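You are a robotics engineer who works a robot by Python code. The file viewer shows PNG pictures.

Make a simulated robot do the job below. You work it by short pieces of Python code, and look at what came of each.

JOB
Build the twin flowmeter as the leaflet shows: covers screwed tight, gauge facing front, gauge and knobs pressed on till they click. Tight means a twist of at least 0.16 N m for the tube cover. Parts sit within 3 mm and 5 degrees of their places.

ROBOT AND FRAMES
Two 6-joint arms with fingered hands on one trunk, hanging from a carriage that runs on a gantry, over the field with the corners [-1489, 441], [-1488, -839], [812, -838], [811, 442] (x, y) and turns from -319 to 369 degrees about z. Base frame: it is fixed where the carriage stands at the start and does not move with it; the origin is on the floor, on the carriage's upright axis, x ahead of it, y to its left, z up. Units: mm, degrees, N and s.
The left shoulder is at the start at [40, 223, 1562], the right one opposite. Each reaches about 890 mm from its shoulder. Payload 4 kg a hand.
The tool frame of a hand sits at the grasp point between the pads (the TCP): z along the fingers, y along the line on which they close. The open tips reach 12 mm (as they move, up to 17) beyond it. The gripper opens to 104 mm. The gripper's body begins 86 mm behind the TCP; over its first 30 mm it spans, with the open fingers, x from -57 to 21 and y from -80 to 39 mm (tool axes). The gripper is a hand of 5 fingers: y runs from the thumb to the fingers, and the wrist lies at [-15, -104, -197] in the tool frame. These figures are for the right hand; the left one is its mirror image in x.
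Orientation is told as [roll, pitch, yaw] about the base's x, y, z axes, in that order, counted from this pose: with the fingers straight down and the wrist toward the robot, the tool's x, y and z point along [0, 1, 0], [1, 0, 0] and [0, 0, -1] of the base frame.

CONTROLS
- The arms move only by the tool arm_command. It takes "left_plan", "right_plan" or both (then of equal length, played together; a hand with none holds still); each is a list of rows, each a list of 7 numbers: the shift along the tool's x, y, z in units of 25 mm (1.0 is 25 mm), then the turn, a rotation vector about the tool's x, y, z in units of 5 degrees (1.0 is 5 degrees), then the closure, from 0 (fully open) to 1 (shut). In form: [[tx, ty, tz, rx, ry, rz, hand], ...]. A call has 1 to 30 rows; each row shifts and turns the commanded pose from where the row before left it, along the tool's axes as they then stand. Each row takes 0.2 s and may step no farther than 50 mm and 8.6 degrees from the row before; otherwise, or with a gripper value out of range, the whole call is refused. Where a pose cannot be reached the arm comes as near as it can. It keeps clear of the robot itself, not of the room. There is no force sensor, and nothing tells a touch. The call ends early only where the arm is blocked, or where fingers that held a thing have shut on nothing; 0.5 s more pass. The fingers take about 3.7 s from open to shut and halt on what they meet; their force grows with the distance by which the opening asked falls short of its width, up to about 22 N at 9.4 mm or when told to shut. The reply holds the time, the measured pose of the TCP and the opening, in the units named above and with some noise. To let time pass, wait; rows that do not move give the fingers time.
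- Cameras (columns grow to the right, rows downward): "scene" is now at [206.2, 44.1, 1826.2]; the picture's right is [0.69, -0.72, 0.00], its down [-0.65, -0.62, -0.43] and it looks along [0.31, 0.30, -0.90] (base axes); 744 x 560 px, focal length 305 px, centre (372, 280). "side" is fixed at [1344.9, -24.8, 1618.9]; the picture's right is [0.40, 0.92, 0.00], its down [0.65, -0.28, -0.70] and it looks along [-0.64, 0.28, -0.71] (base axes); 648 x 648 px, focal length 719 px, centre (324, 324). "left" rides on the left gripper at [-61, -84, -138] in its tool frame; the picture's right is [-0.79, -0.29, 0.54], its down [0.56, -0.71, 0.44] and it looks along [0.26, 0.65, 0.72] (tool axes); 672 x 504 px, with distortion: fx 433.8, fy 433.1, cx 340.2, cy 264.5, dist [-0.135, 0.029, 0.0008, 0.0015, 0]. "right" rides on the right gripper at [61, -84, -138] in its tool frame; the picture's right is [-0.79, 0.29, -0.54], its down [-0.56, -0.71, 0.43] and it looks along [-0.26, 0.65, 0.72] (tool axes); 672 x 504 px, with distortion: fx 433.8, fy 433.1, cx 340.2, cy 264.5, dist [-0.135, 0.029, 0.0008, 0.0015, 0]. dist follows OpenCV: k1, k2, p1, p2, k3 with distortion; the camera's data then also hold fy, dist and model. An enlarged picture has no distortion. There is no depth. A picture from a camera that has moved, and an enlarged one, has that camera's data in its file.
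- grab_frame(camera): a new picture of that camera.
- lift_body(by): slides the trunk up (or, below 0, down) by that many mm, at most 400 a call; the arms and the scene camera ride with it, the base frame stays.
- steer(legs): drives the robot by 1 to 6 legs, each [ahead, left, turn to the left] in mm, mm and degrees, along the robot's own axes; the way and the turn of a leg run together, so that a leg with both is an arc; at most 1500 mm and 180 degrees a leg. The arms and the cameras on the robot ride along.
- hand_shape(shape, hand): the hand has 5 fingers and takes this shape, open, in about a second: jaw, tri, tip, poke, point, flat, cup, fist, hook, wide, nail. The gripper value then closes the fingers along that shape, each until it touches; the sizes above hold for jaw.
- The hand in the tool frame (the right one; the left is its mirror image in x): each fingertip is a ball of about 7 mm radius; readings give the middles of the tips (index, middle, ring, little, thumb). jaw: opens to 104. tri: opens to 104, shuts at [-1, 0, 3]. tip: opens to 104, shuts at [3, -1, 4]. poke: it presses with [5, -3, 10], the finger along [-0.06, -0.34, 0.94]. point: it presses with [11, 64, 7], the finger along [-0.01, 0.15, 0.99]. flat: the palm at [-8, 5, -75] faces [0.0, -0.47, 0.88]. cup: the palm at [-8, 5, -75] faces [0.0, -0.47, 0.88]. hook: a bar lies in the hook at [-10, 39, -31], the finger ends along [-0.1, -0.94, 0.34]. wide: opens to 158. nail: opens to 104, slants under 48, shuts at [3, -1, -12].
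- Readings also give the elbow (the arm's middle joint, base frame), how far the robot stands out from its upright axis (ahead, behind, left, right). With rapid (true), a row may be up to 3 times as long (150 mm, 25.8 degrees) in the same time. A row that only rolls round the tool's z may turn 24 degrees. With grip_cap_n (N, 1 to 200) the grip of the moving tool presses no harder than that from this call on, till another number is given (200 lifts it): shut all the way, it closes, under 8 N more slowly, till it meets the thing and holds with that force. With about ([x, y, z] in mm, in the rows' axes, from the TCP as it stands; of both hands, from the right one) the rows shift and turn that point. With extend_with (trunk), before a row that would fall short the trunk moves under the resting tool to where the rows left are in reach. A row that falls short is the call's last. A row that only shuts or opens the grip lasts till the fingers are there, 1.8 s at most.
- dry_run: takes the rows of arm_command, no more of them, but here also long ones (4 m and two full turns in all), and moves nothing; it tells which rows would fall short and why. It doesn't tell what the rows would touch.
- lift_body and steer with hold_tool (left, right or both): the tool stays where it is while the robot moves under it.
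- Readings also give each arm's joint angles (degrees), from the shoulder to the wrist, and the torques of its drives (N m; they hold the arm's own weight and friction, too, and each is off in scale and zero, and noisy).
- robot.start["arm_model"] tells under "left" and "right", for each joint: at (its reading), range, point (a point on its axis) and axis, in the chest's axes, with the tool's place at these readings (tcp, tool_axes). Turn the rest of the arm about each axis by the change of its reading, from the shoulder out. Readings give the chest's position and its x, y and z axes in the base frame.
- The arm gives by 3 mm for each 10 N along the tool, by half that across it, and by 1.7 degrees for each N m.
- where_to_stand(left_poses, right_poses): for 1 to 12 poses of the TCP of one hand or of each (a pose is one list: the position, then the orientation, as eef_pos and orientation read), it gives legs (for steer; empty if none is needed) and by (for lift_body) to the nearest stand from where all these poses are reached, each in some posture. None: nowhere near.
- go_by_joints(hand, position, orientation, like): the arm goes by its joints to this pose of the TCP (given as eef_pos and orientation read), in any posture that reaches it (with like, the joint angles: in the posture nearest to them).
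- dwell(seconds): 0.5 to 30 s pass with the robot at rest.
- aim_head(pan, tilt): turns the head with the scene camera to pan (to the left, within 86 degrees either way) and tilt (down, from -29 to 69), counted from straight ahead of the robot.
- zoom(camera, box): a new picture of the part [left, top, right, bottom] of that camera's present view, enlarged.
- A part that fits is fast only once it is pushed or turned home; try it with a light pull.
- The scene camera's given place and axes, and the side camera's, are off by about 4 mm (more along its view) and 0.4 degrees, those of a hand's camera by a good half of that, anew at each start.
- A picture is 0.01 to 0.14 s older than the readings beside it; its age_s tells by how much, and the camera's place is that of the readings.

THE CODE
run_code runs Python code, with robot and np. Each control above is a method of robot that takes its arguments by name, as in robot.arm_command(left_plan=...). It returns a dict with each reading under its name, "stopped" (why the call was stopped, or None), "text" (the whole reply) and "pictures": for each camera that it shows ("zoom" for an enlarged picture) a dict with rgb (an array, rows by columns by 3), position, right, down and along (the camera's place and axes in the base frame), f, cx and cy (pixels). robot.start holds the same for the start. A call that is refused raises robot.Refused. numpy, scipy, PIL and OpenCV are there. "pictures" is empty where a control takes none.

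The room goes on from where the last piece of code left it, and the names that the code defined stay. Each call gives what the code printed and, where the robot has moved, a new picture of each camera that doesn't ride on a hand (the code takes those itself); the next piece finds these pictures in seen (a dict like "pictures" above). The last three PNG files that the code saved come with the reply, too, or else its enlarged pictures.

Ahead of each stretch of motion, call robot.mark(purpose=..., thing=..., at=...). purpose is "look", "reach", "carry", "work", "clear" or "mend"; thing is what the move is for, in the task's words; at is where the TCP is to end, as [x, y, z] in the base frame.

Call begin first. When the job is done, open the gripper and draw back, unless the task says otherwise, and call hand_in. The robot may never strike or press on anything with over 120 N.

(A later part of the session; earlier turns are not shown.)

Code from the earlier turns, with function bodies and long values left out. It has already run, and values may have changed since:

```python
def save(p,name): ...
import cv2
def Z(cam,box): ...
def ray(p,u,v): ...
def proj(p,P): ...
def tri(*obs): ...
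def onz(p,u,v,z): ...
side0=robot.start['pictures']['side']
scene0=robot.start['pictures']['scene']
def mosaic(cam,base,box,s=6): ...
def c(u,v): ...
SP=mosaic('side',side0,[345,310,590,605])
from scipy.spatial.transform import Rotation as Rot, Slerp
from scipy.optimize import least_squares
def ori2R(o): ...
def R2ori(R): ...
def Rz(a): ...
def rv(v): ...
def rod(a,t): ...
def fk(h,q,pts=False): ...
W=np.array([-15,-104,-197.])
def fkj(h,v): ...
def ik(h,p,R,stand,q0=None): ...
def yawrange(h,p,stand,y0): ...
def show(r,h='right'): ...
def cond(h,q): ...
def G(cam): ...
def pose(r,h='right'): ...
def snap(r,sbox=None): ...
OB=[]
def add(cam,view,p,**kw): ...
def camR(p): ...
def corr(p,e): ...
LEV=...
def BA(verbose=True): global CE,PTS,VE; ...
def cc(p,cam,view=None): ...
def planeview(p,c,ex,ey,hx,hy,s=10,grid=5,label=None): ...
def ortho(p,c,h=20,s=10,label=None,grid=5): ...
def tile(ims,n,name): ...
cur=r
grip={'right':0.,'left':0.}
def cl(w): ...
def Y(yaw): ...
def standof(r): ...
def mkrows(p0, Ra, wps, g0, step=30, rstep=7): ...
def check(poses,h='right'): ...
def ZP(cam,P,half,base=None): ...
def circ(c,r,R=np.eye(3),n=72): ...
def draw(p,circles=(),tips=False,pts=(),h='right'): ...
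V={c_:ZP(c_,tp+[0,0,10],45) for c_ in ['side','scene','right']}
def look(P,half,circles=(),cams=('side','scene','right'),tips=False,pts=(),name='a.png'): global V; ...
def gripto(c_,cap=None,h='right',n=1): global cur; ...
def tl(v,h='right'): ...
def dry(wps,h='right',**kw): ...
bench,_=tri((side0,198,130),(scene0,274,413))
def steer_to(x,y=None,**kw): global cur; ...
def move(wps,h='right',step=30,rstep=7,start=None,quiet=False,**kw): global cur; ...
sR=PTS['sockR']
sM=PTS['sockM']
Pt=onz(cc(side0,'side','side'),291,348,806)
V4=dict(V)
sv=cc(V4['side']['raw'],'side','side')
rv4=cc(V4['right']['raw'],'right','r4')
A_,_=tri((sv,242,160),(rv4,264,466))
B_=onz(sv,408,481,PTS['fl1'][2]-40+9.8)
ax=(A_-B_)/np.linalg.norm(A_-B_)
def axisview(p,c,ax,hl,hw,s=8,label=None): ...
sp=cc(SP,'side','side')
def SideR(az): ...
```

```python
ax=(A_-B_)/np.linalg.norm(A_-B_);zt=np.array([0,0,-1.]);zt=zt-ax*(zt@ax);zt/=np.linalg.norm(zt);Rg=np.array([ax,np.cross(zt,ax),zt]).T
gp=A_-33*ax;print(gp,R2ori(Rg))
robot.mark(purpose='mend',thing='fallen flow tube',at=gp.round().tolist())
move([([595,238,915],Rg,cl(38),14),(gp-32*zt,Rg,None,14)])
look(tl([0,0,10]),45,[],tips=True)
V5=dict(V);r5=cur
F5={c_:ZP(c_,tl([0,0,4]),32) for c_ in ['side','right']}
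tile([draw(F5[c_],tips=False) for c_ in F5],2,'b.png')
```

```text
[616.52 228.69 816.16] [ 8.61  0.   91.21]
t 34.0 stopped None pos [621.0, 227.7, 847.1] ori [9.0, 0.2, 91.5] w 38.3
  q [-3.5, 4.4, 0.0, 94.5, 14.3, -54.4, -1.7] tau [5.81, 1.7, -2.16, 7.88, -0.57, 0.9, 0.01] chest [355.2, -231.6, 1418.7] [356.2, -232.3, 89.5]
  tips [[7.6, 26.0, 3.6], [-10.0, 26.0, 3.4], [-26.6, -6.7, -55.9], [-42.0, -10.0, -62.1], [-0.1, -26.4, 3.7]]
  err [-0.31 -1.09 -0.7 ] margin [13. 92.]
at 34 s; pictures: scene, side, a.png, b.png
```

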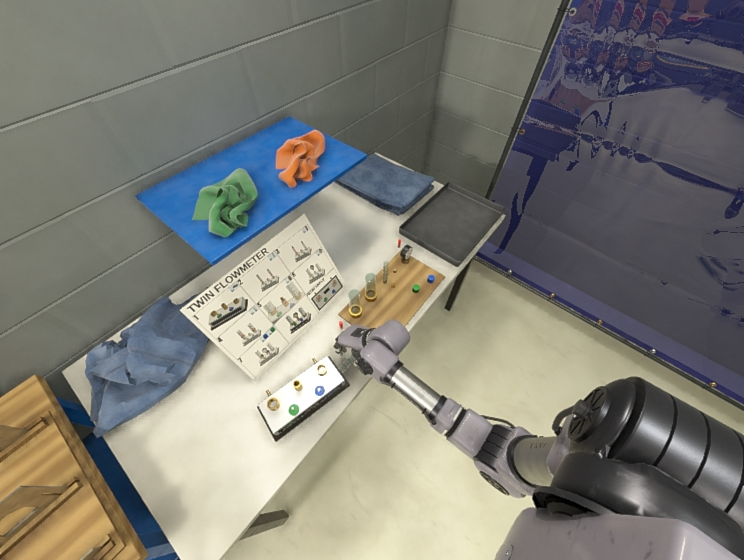

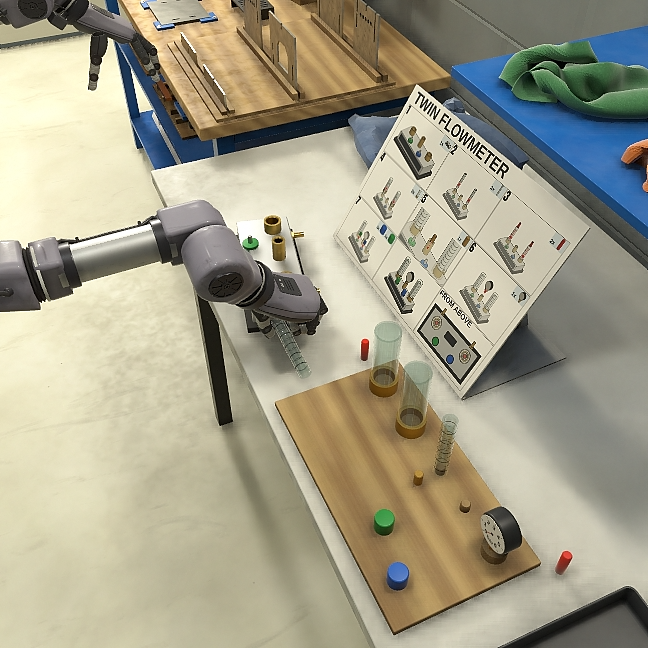

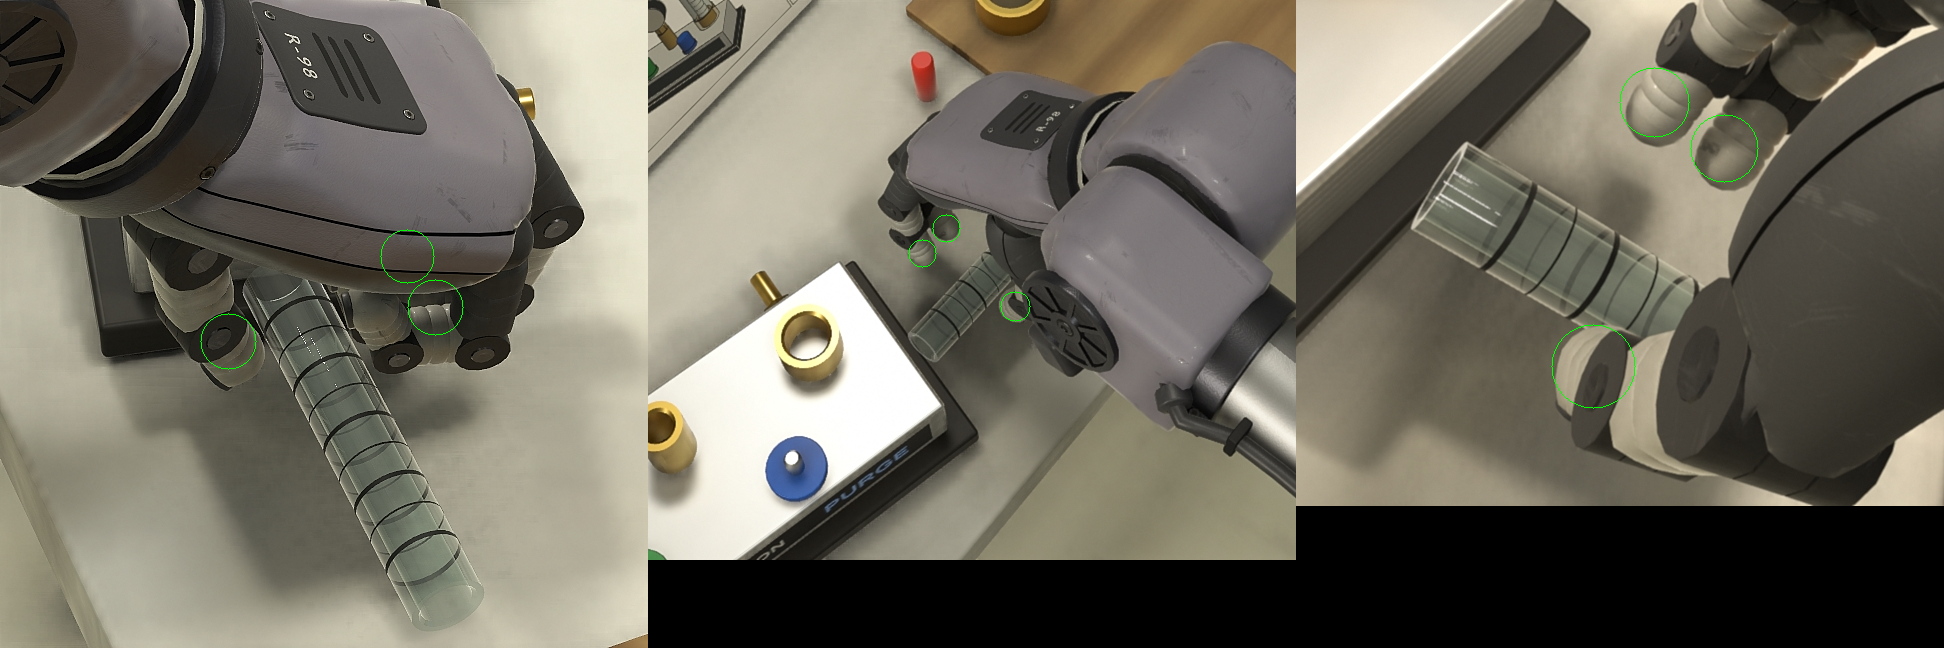

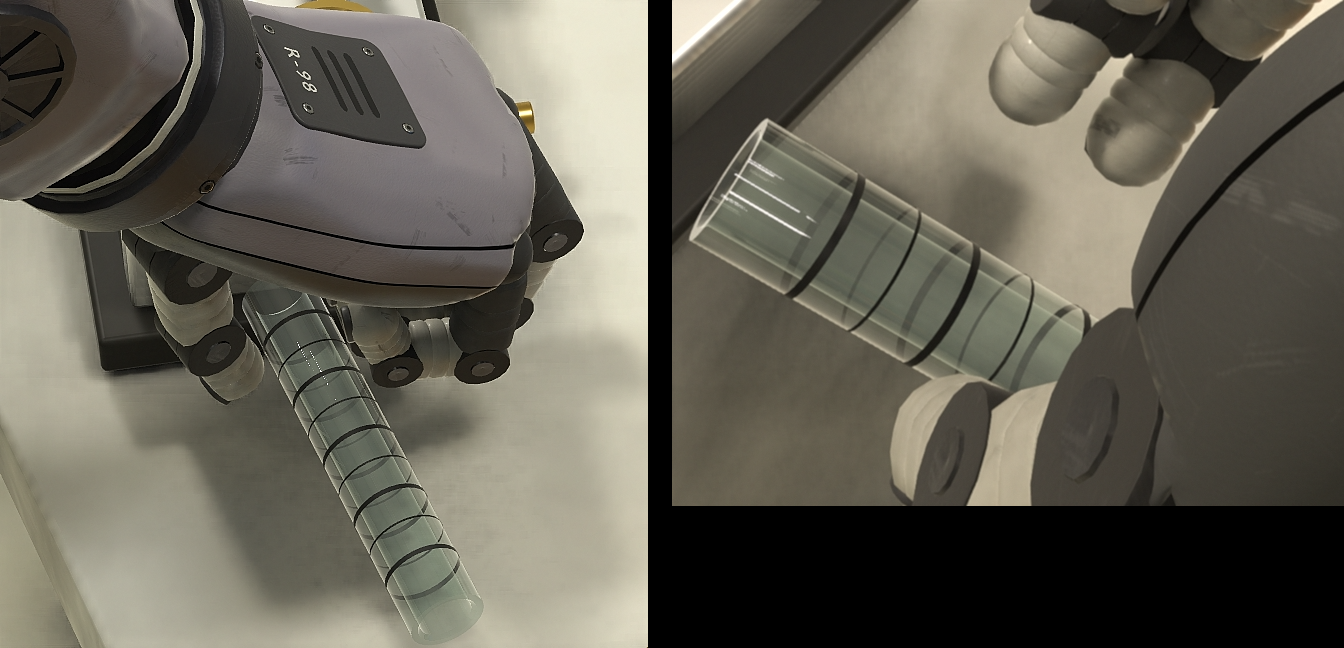

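```python
KN={}
def addtip(name,P,*ob):
    KN[name]=np.array(P)
    for cam,view,p,u,v in ob: add(cam,view,p,**{name:(u,v)})
tips=np.array(cur['right_fingertips'])
addtip('t5i',tl(tips[0]),('right','r5',F5['right']['raw'],1035-672,79),('scene','s5',V5['scene']['raw'],923-648+48,253))
addtip('t5m',tl(tips[1]),('right','r5',F5['right']['raw'],1131-672,140),('scene','s5',V5['scene']['raw'],947-648+48,229))
addtip('t5t',tl(tips[4]),('side','side',F5['side']['raw'],234,372))
add('scene','s5',V5['scene']['raw'],sockR=(807-600,336),stemB=(792-600,457),fl1=(923-600,61),bodyBR=(840-600,264),bodyFR=(944-600,409))
add('scene','s5',V4['scene']['raw'],stemB=(772-600,460))
so=corr(side0,np.array([0.2,-0.39,1.8,0.25,0.13,0.03]));s6={**{k:v for k,v in side0.items() if k!='rgb'},'f':4314,'cx':0,'cy':0};so.update(f=4314,cx=0,cy=0)
for n,pp,oo,t,off in [('tat',[793.6,260.8,984.9],[-.2,-.1,105.2],(-.4,-16.8,3),(11,19)),('tam',[793.6,260.8,984.9],[-.2,-.1,105.2],(-9.5,11,2.6),(8,19)),('tbt',[977.1,328.8,901.7],[.1,0,95],(.2,-26.8,2.3),(6,26))]:
    P=np.array(pp)+ori2R(oo)@np.array(t);addtip(n,P,('side','side',s6,*(proj(so,P)+off)))
add('right','r5',F5['right']['raw'],tubeA=(729-672,179));add('side','side',V4['side']['raw'],tubeA=(242,160));add('right','r4',V4['right']['raw'],tubeA=(264,466))
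def corr(p,e):
    R=camR(p);o=dict(p);o['position']=np.array(p['position'])+R@e[:3];R=R@cv2.Rodrigues(np.radians(e[3:6]))[0]
    if len(e)>6:o['f']=p['f']*(1+e[6]/100)
    o['right'],o['down'],o['along']=R.T;return o
def BA(verbose=True,sf=.5,st=.7):
    global PTS,CE,VE
    names=sorted({o[3] for o in OB});cams=['side','scene','left','right'];views=sorted({o[1] for o in OB})
    X0=np.array([KN[n] if n in KN else tri(*[(o[2],o[4],o[5]) for o in OB if o[3]==n])[0] for n in names])
    n1=X0.size;n2=n1+28
    Rs=np.array([camR(o[2]) for o in OB]);Cs=np.array([o[2]['position'] for o in OB]);ci=[cams.index(o[0]) for o in OB];vi=[views.index(o[1]) for o in OB];ni=[names.index(o[3]) for o in OB]
    F=np.array([o[2]['f'] for o in OB]);UV=np.array([[o[4]-o[2]['cx'],o[5]-o[2]['cy']] for o in OB])
    sc=np.array([[3,3,7,.3,.3,.3,sf]]*2+[[2,2,4,.2,.2,.2,sf]]*2);ki=[names.index(n) for n in KN];KX=np.array(list(KN.values()))
    def f(x,full=False):
        X=x[:n1].reshape(-1,3);ce=x[n1:n2].reshape(4,7);ve=x[n2:].reshape(-1,6)
        e=ce[ci,:6]+ve[vi]
        P=np.einsum('nji,nj->ni',Rs,X[ni]-Cs)-e[:,:3]
        P=Rot.from_rotvec(-np.radians(e[:,3:])).apply(P)
        res=P[:,:2]/P[:,2:]*(F*(1+ce[ci,6]/100))[:,None]-UV
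        if full:return res
        return np.r_[res.ravel()/1.2,(ce/sc).ravel(),(ve/[.4,.4,.4,.08,.08,.08]).ravel(),[(X[names.index(a),2]-X[names.index(b),2])/.15 for a,b in LEV],((X[ki]-KX)/st).ravel()]
    s=least_squares(f,np.r_[X0.ravel(),np.zeros(28+6*len(views))],loss='soft_l1',f_scale=2)
    sd=np.sqrt(np.diag(np.linalg.inv(s.jac.T@s.jac)))
    PTS=dict(zip(names,s.x[:n1].reshape(-1,3)));CE=dict(zip(cams,s.x[n1:n2].reshape(4,7)));VE={v:np.r_[e,0] for v,e in zip(views,s.x[n2:].reshape(-1,6))}
    res=f(s.x,True);print('cost',s.cost,'rms',res.std(),[(o[1],o[3],e.round(1)) for o,e in zip(OB,res) if np.abs(e).max()>3])
    print({n:(PTS[n]-KN[n]).round(1) for n in KN})
    if verbose:
        for i,n in enumerate(names):print(n,PTS[n],sd[3*i:3*i+3])
        for v in VE:print(v,VE[v])
    for i,c_ in enumerate(cams):print(c_,CE[c_],sd[n1+7*i:n1+7*i+7])
BA(False,st=20);BA()
```

```text
cost 70.3292136736276 rms 0.8338616208002888 [('s1', 'sockR', array([ 4.2, -0.3]))]
{'t5i': array([ 1.6,  0.7, -3.8]), 't5m': array([ 0.9, -0.4, -1.5]), 't5t': array([ 3.6,  0.2, -3.2]), 'tat': array([ 4.1,  0.7, -3.2]), 'tam': array([ 3.9,  0.1, -3.3]), 'tbt': array([ 5.1, -1.1, -3. ])}
side [ 0.71 -0.58  4.51  0.17  0.09  0.05 -0.39] [1.54 1.86 3.86 0.11 0.11 0.11 0.37]
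scene [ 0.64 -1.09 -9.15 -0.1   0.12 -0.36 -0.16] [1.01 1.62 2.34 0.09 0.07 0.08 0.22]
left [ 1.19  1.56  6.35 -0.13 -0.15 -0.07  0.14] [1.39 1.38 2.17 0.13 0.14 0.14 0.41]
right [ 2.07  0.76 -0.88 -0.02 -0.02  0.   -0.17] [1.09 1.09 1.66 0.1  0.11 0.08 0.34]
cost 80.29413205497264 rms 0.8425219783384985 [('s1', 'sockR', array([ 4.4, -0.3]))]
{'t5i': array([-0.1,  0.2,  0.1]), 't5m': array([-0.2,  0.4,  0.5]), 't5t': array([ 0.1,  0.1, -0.1]), 'tat': array([ 0.5,  0.5, -0.2]), 'tam': array([ 0.3,  0. , -0.2]), 'tbt': array([ 0.7, -0.7, -0.6])}
bodyBL [368.79 327.23 849.58] [0.62 0.57 0.75]
bodyBR [581.41 279.79 849.54] [0.47 0.44 0.72]
bodyFL [349.82 240.87 849.57] [0.62 0.56 0.74]
bodyFR [561.96 193.91 849.55] [0.48 0.44 0.72]
cov1 [757.55 325.33 926.93] [0.51 0.47 0.71]
cov2 [837.   326.47 926.93] [0.51 0.46 0.71]
dB [764.4  430.61 829.51] [0.57 0.55 0.84]
dG [723.83 429.05 829.47] [0.57 0.53 0.83]
dRL [705.65 439.18 848.24] [0.57 0.53 0.81]
dRR [781.44 442.29 848.27] [0.57 0.55 0.83]
fBR [811.36 422.52 812.65] [0.83 0.91 1.49]
fTR [ 805.52  552.86 1039.34] [0.7  0.83 0.93]
filt [919.49 293.25 829.64] [0.53 0.51 0.77]
fl1 [689.28 327.49 839.5 ] [0.49 0.45 0.75]
fl2 [1089.75  393.87  839.51] [0.71 0.69 0.76]
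knB [1026.53  207.13  831.4 ] [0.61 0.58 0.78]
knG [958.38 223.88 831.41] [0.56 0.53 0.77]
sockL [395.3  291.41 869.74] [0.59 0.54 0.75]
sockM [468.86 275.13 886.23] [0.49 0.46 0.78]
sockR [541.76 259.3  869.79] [0.46 0.43 0.74]
stemB [498.66 224.64 870.16] [0.46 0.42 0.74]
stemG [420.56 241.84 870.15] [0.52 0.48 0.74]
t5i [612.18 253.71 844.76] [0.43 0.48 0.6 ]
t5m [629.45 254.31 842.54] [0.47 0.49 0.64]
t5t [621.34 201.37 843.43] [0.58 0.42 0.59]
tam [800.14 273.93 982.15] [0.54 0.43 0.58]
tat [798.87 245.23 981.7 ] [0.56 0.43 0.59]
tbt [979.94 301.41 898.75] [0.56 0.51 0.72]
tub1 [917.21 327.97 921.21] [0.53 0.52 0.77]
tub2 [976.75 328.81 921.17] [0.55 0.55 0.77]
tubeA [581.79 227.   825.12] [0.42 0.45 0.77]
l0 [ 0.02  0.02  0.03 -0.02 -0.03 -0.02  0.  ]
r0 [ 0.23  0.12  0.16 -0.09  0.12  0.04  0.  ]
r2 [-0.15 -0.09  0.08  0.06 -0.08 -0.03  0.  ]
r3 [-0.16 -0.12 -0.35  0.03 -0.1   0.06  0.  ]
r4 [ 0.48  0.16 -0.06 -0.03  0.11 -0.08  0.  ]
r5 [-0.26 -0.13  0.11  0.02 -0.03  0.02  0.  ]
s0 [ 0.05 -0.04 -0.01  0.03  0.03  0.04  0.  ]
s1 [ 0.1   0.02  0.01 -0.04  0.05  0.    0.  ]
s3 [-0.14 -0.03  0.01 -0.01 -0.04 -0.02  0.  ]
s5 [-0.    0.01 -0.05  0.01 -0.03 -0.05  0.  ]
side [-0.01 -0.07  0.02  0.01  0.    0.    0.  ]
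side [-0.35 -4.98  6.31  0.17  0.07  0.01 -0.46] [1.32 1.48 3.66 0.11 0.1  0.11 0.38]
scene [  0.5   -1.65 -11.2   -0.1    0.08  -0.39  -0.17] [1.   1.48 2.02 0.09 0.07 0.08 0.22]
left [ 0.61  0.49  3.27 -0.11 -0.17 -0.12  0.14] [1.24 1.21 1.84 0.13 0.13 0.14 0.4 ]
right [ 2.22 -1.83 -4.37 -0.02 -0.03  0.   -0.09] [0.67 0.57 1.16 0.1  0.11 0.08 0.34]
at 34 s; pictures: none, as the robot has not moved
```

```python
sR=PTS['sockR'];sL=PTS['sockL'];sM=PTS['sockM']
sv=cc(V4['side']['raw'],'side','side');A_=PTS['tubeA'];B_=onz(sv,408,481,799.6+9.7);print(B_,np.linalg.norm(A_-B_))
ax=(A_-B_)/np.linalg.norm(A_-B_);zt=np.array([0,0,-1.]);zt=zt-ax*(zt@ax);zt/=np.linalg.norm(zt);Rg=np.array([ax,np.cross(zt,ax),zt]).T
gp=A_-35*ax-3.0*zt;print(gp)
robot.mark(purpose='mend',thing='fallen flow tube',at=gp.round().tolist())
move([(gp,Rg,None,12)])
Rt=np.array([Rg[:,1],Rg[:,2],Rg[:,0]]).T
look(tl([0,0,3]),45,[(A_,9.8,Rt),(B_,9.8,Rt)],tips=True)
gripto(cl(13),5)
look(tl([0,0,3]),45,[(A_,9.8,Rt),(B_,9.8,Rt)],tips=True,name='b.png');Vg=dict(V)
```

```text
[690.8 229.5 809.3] 110.17643313963777
[616.85 227.8  823.07]
t 35.0 stopped None pos [616.8, 228.4, 823.8] ori [7.9, 0.0, 91.0] w 38.3
  q [-3.0, 2.8, 0.0, 89.5, 12.2, -49.9, -2.5] tau [6.08, 1.48, -2.59, 7.81, -0.67, 0.92, -0.05] chest [355.0, -231.7, 1418.6] [356.2, -232.3, 89.5]
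  tips [[7.6, 26.0, 3.6], [-10.0, 26.0, 3.4], [-26.6, -6.7, -55.9], [-42.0, -10.0, -62.1], [-0.1, -26.4, 3.7]]
  err [-0.05  0.6   0.73] margin [26. 88.]
t 36.3 stopped None pos [618.1, 228.4, 823.1] ori [7.8, 0.0, 91.0] w 17.4
  q [-3.0, 2.8, 0.0, 89.6, 12.2, -49.9, -2.5] tau [5.67, 1.65, -2.5, 7.53, -0.58, 0.82, 0.02] chest [355.2, -231.7, 1418.6] [356.2, -232.3, 89.5]
  tips [[7.6, 14.0, 3.6], [-10.0, 14.5, 2.6], [-25.7, -8.0, -58.2], [-41.6, -9.6, -64.2], [-0.1, -15.4, 1.9]]
at 36 s; pictures: scene, side, a.png, b.png
```

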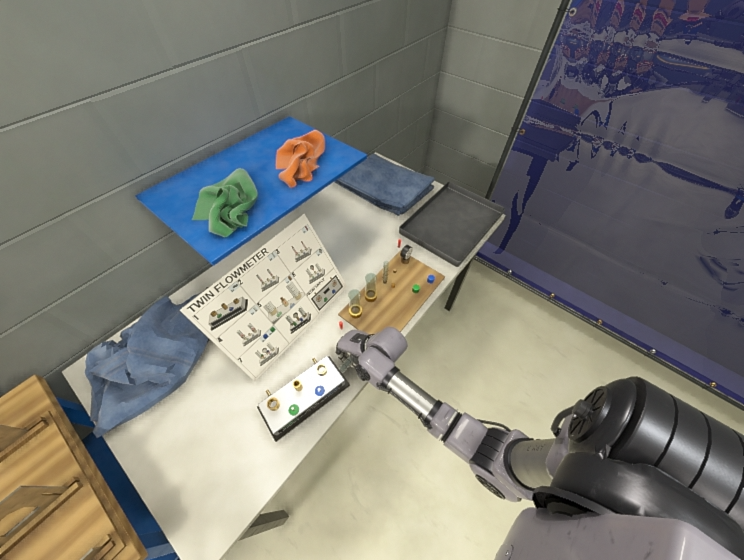

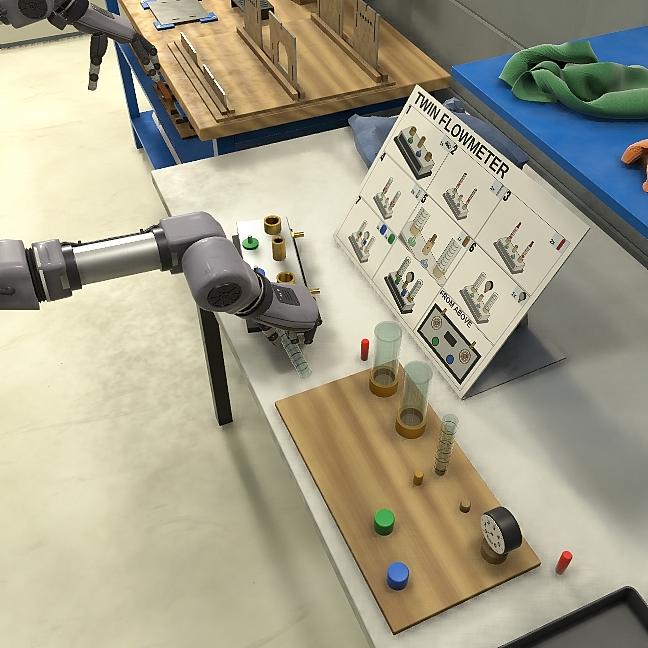

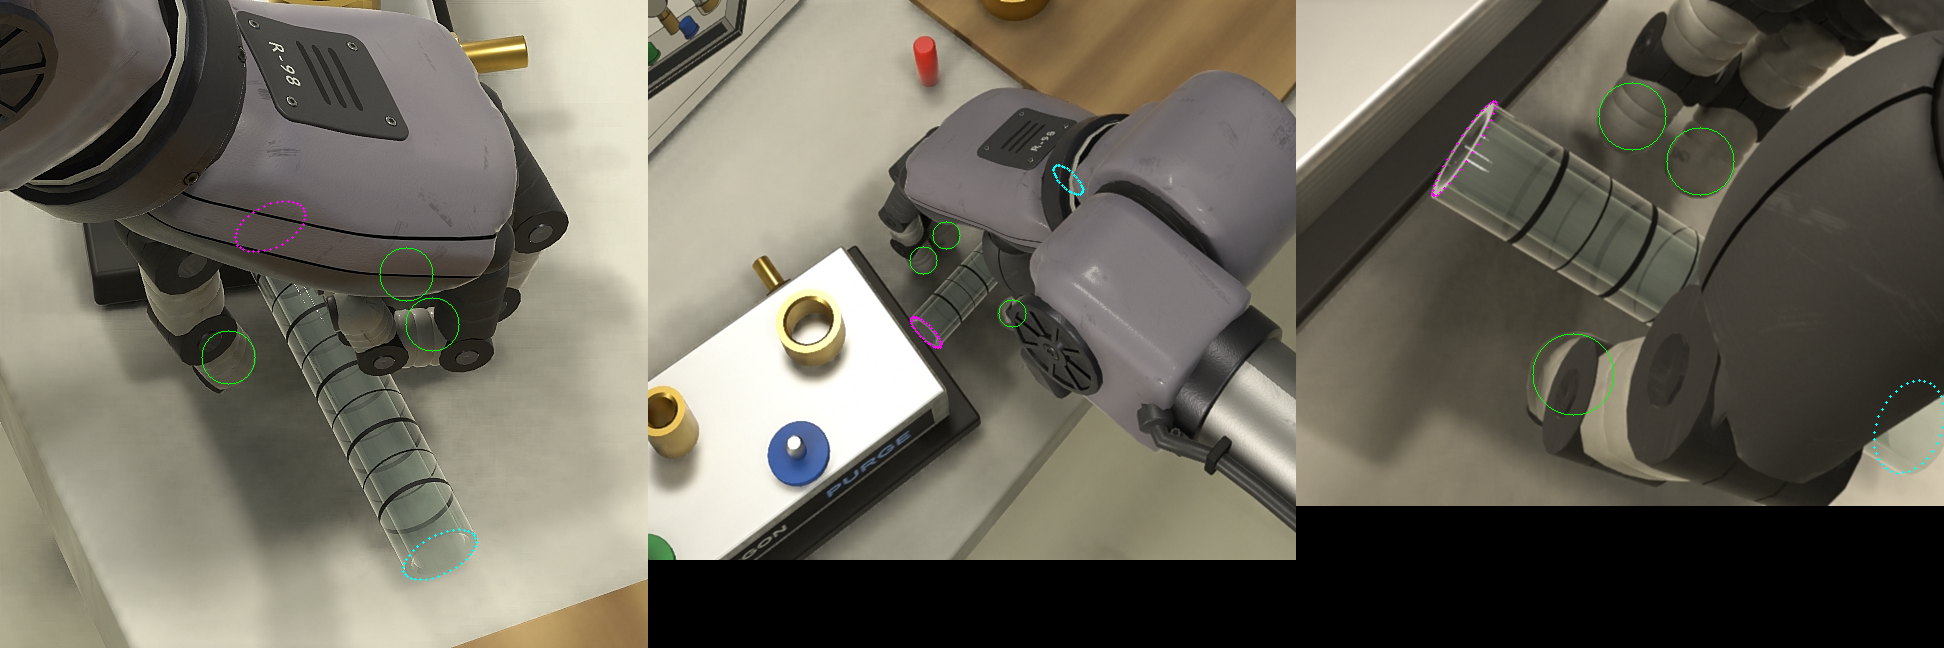

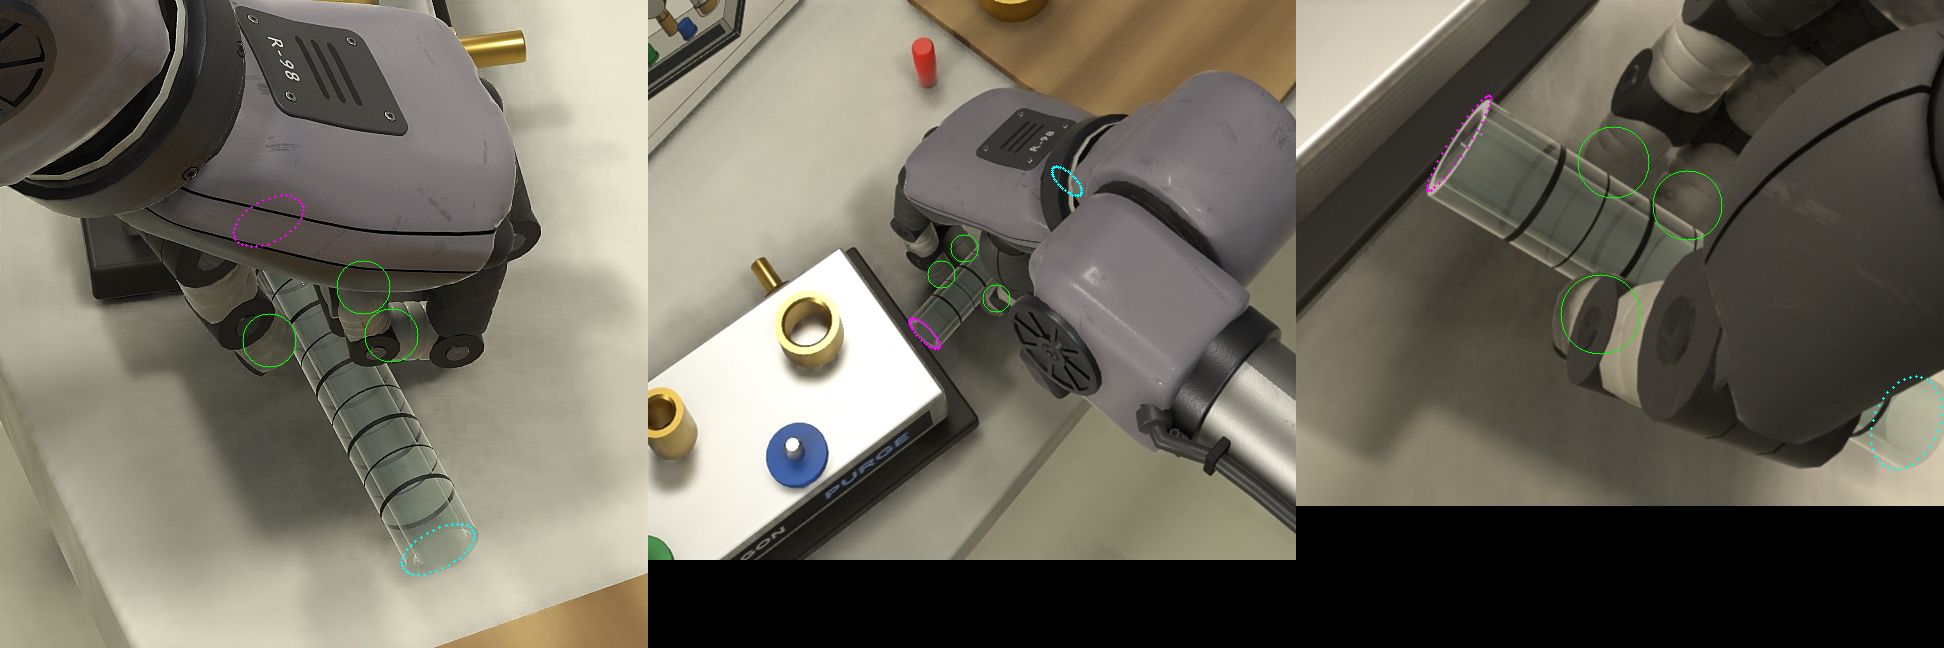

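```python
CMD={'right':(gp+[.3,.3,.2],Rg)}
def blend(h,p,R,a=.3):
    pm,Rm=pose(cur,h)
    CMD[h]=(p+a*(pm-p),R@Rot.from_rotvec(a*Rot.from_matrix(R.T@Rm).as_rotvec()).as_matrix())
def move(wps,h='right',step=30,rstep=7,quiet=False,a=.3,**kw):
    global cur
    p0,Ra=CMD[h] if h in CMD else pose(cur,h)
    rows,poses=mkrows(p0,Ra,wps,grip[h],step,rstep);mm=check(poses,h)
    for i in range(0,len(rows),30):
        t=robot.dry_run(**{h+'_plan':rows[i:i+30]})['text'];assert 'short' not in t,t
        cur=robot.arm_command(**{h+'_plan':rows[i:i+30]},**kw)
        if cur['stopped'] or 'out of reach' in cur['text']:
            print(cur['text']);CMD[h]=pose(cur,h);raise RuntimeError('stopped')
    grip[h]=rows[-1][6];blend(h,poses[-1][0],poses[-1][1],a)
    if not quiet:show(cur,h);print('  err',pose(cur,h)[0]-poses[-1][0],'margin',np.round(mm),'rows',len(rows))
    return cur
def HZ(): return Z('right',[200,230,560,500])
h0=HZ()
move([(CMD['right'][0]+[1,0,16],None,None,5)])
h1=HZ()
tile([h0['rgb'],h1['rgb']],2,'a.png')
# plan the turn upright in joint space
st=standof(cur)
def jpath(q0,q1,n,h='right'):
    o=[]
    for t in np.linspace(0,1,n+1)[1:]:
        p,R=fk(h,np.array(q0)+(np.array(q1)-q0)*t);u,s,vt=np.linalg.svd(Rz(st[2])@R);o.append((Rz(st[2])@p+[st[0],st[1],st[3]],u@vt))
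    return o
q0=np.array(cur['right_joint angles']);q1,e,m=ik('right',[sR[0]+3,sR[1],965],SideR(170),st,[4,18,0,65,123,-54,-24]);print(q1,e,m)
for p,R in jpath(q0,q1,10):print(p,R2ori(R),(p+R@[-76,0,3]).round())
```

```text
t 37.5 stopped None pos [618.4, 227.9, 840.4] ori [7.8, 0.0, 90.9] w 15.8
  q [-3.6, 3.0, 0.0, 93.1, 11.8, -52.7, -1.7] tau [5.59, 2.04, -2.55, 7.6, -0.49, 0.84, 0.01] chest [355.2, -231.7, 1418.6] [356.2, -232.2, 89.5]
  tips [[7.6, 14.0, 3.6], [-10.0, 14.5, 2.6], [-26.6, -4.6, -64.1], [-43.1, -7.8, -69.7], [0.5, -15.3, 2.9]]
  err [ 0.25 -0.2   1.13] margin [26. 89.] rows 4
[  0.13  20.26   0.    78.43 120.29 -48.46 -14.4 ] 0.0002708237952742506 43.25606844460302
[598.52 225.69 830.94] [16.17  0.22 91.68] [671. 228. 807.]
[579.73 224.91 829.2 ] [24.53  0.2  92.04] [648. 227. 795.]
[562.74 224.74 832.56] [32.88  0.01 92.01] [625. 227. 789.]
[548.22 225.54 840.78] [41.2  -0.27 91.55] [603. 227. 788.]
[536.84 227.57 853.47] [49.47 -0.58 90.64] [584. 229. 794.]
[529.18 231.04 870.16] [57.71 -0.83 89.29] [567. 232. 804.]
[525.76 236.03 890.3 ] [65.89 -0.97 87.51] [554. 236. 820.]
[527.01 242.52 913.27] [74.01 -0.91 85.34] [545. 242. 839.]
[533.27 250.36 938.39] [82.05 -0.6  82.82] [541. 250. 863.]
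[544.76 259.3  965.  ] [90.  0. 80.] [542. 260. 889.]
at 38 s; pictures: scene, side, a.png
```

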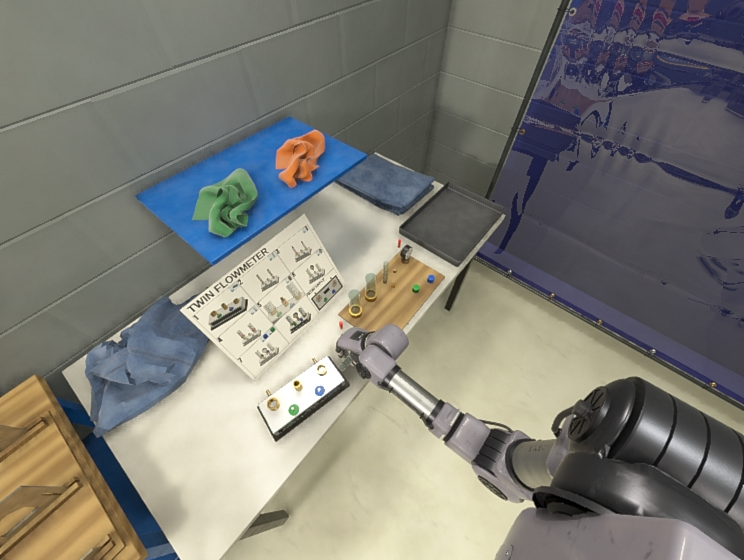

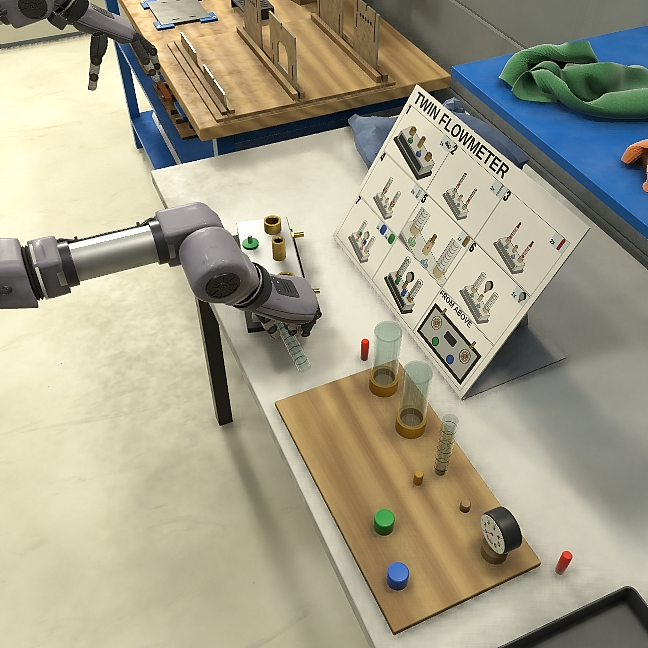

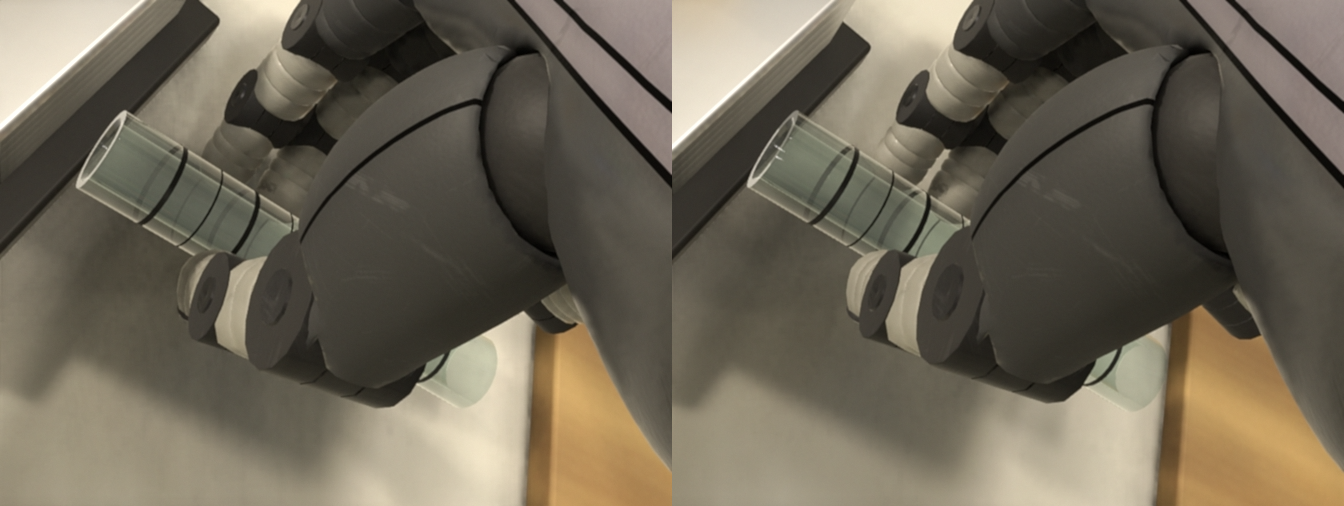

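```python
Vl={c_:ZP(c_,tl([-20,0,3]),65) for c_ in ['side','scene','right']};pl=CMD['right']
robot.mark(purpose='carry',thing='first flow tube',at=[544,259,926])
move([([616,234,900],ori2R([42,0,86]),None),([592,250,950],ori2R([76,0,82]),None),([sR[0]+3,sR[1]-.5,954],SideR(170),None,16)])
h2=HZ();tile([h1['rgb'],h2['rgb']],2,'b.png')
def tl(v,h='right'):
    p0,Ra=CMD[h];return p0+Ra@np.array(v,float)
look(sR+[0,0,50],70,[(sR,14.8),(tl([-75,0,3]),9.8),(tl([35,0,3]),9.8),(sM,11)])
```

```text
t 40.8 stopped None pos [544.9, 258.6, 952.4] ori [89.8, 0.0, 80.2] w 15.8
  q [1.1, 19.7, 0.0, 74.8, 121.4, -50.0, -17.3] tau [6.82, 5.8, -2.67, 7.02, 0.9, -0.59, 0.04] chest [355.3, -231.6, 1418.6] [356.2, -232.3, 89.5]
  tips [[7.6, 14.0, 3.6], [-10.0, 14.5, 2.6], [-26.6, -4.6, -64.1], [-43.1, -7.8, -69.7], [0.5, -15.3, 2.9]]
  err [ 0.14 -0.2  -1.6 ] margin [30. 55.] rows 14
at 41 s; pictures: scene, side, b.png, a.png
```

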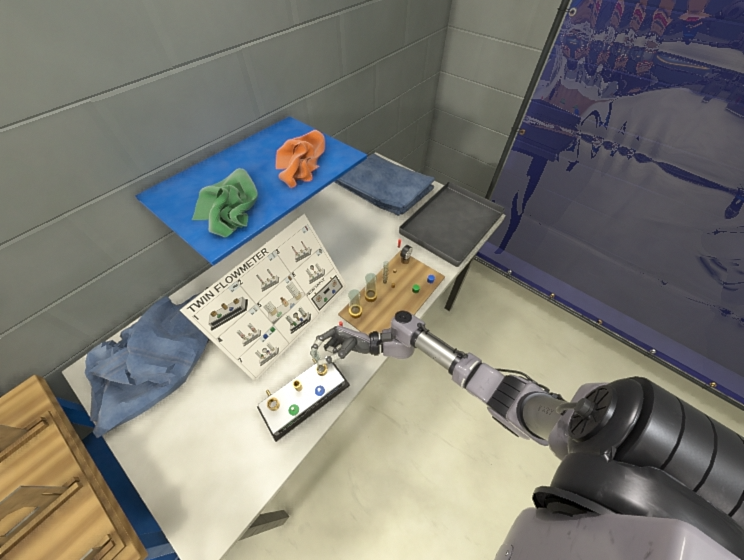

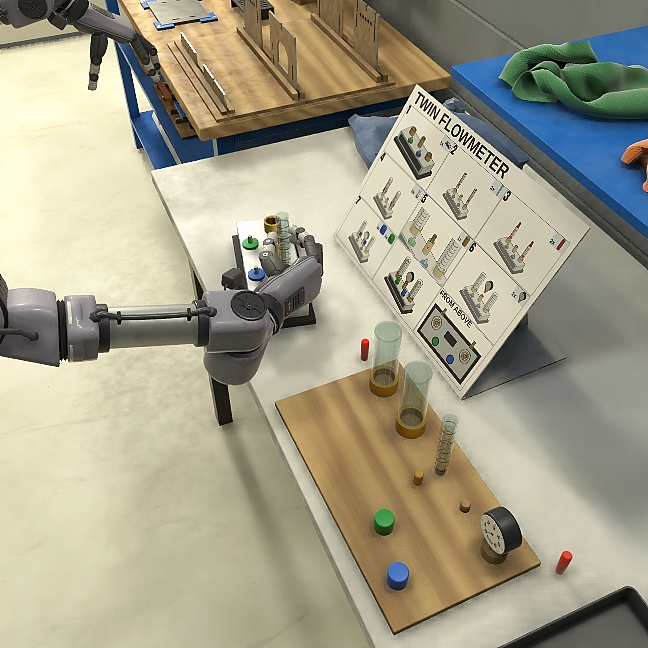

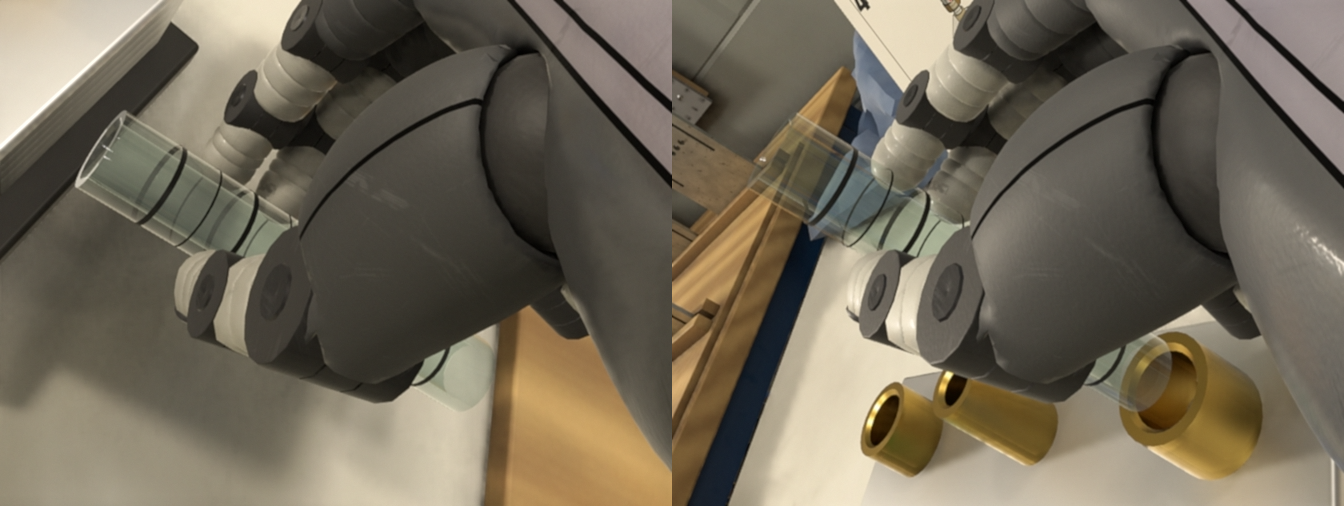

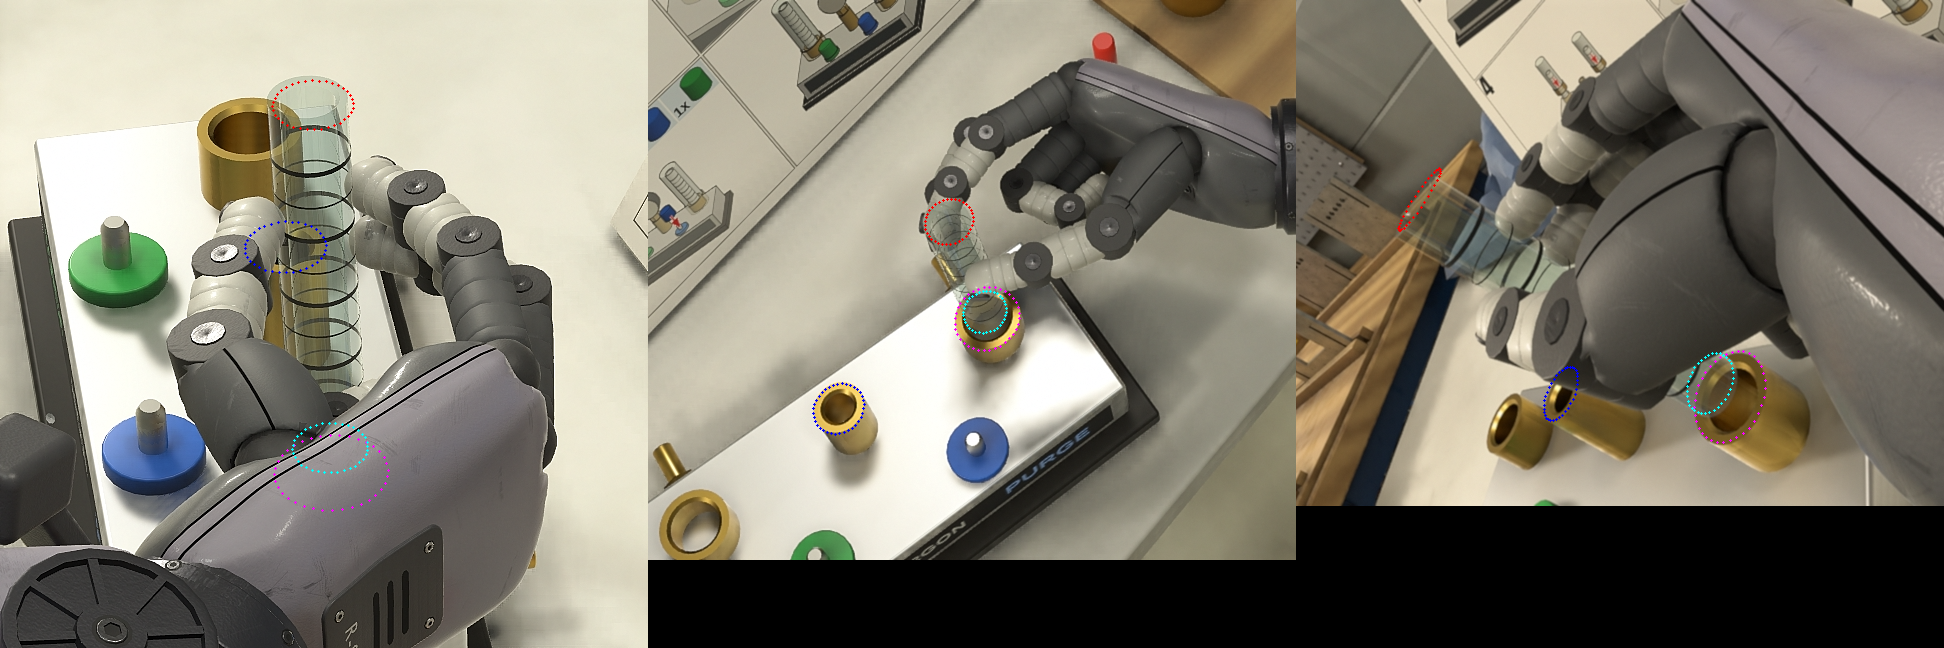

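```python
def axv(P,hl=35,hw=22,s=12,cams=('side','scene','right'),name='a.png',dz=0):
    global V
    c_=np.array(P)+[0,0,dz];V={k:ZP(k,c_,max(hl*.9,hw*1.15)) for k in cams};ims=[]
    for k in cams:
        d=c_-V[k]['position'];ex=np.cross(d,[0,0,1]);ex/=np.linalg.norm(ex);el=np.arcsin(-d[2]/np.linalg.norm(d))
        ey=np.cross(ex,d/np.linalg.norm(d))
        print(k,'right=',ex[:2],'elev',round(np.degrees(el)))
        ims.append(planeview(V[k],c_,ex,ey,hw,hl,s,5,k))
    tile(ims,3,name)
axv(sR,30,25,12)
axv(sR,60,25,7,dz=55,name='b.png')
```

```text
side right= [0.33 0.94] elev 42
scene right= [ 0.91 -0.41] elev 69
right right= [0.65 0.76] elev 41
side right= [0.33 0.94] elev 39
scene right= [ 0.91 -0.41] elev 68
right right= [0.65 0.76] elev 28
at 41 s; pictures: a.png, b.png
```

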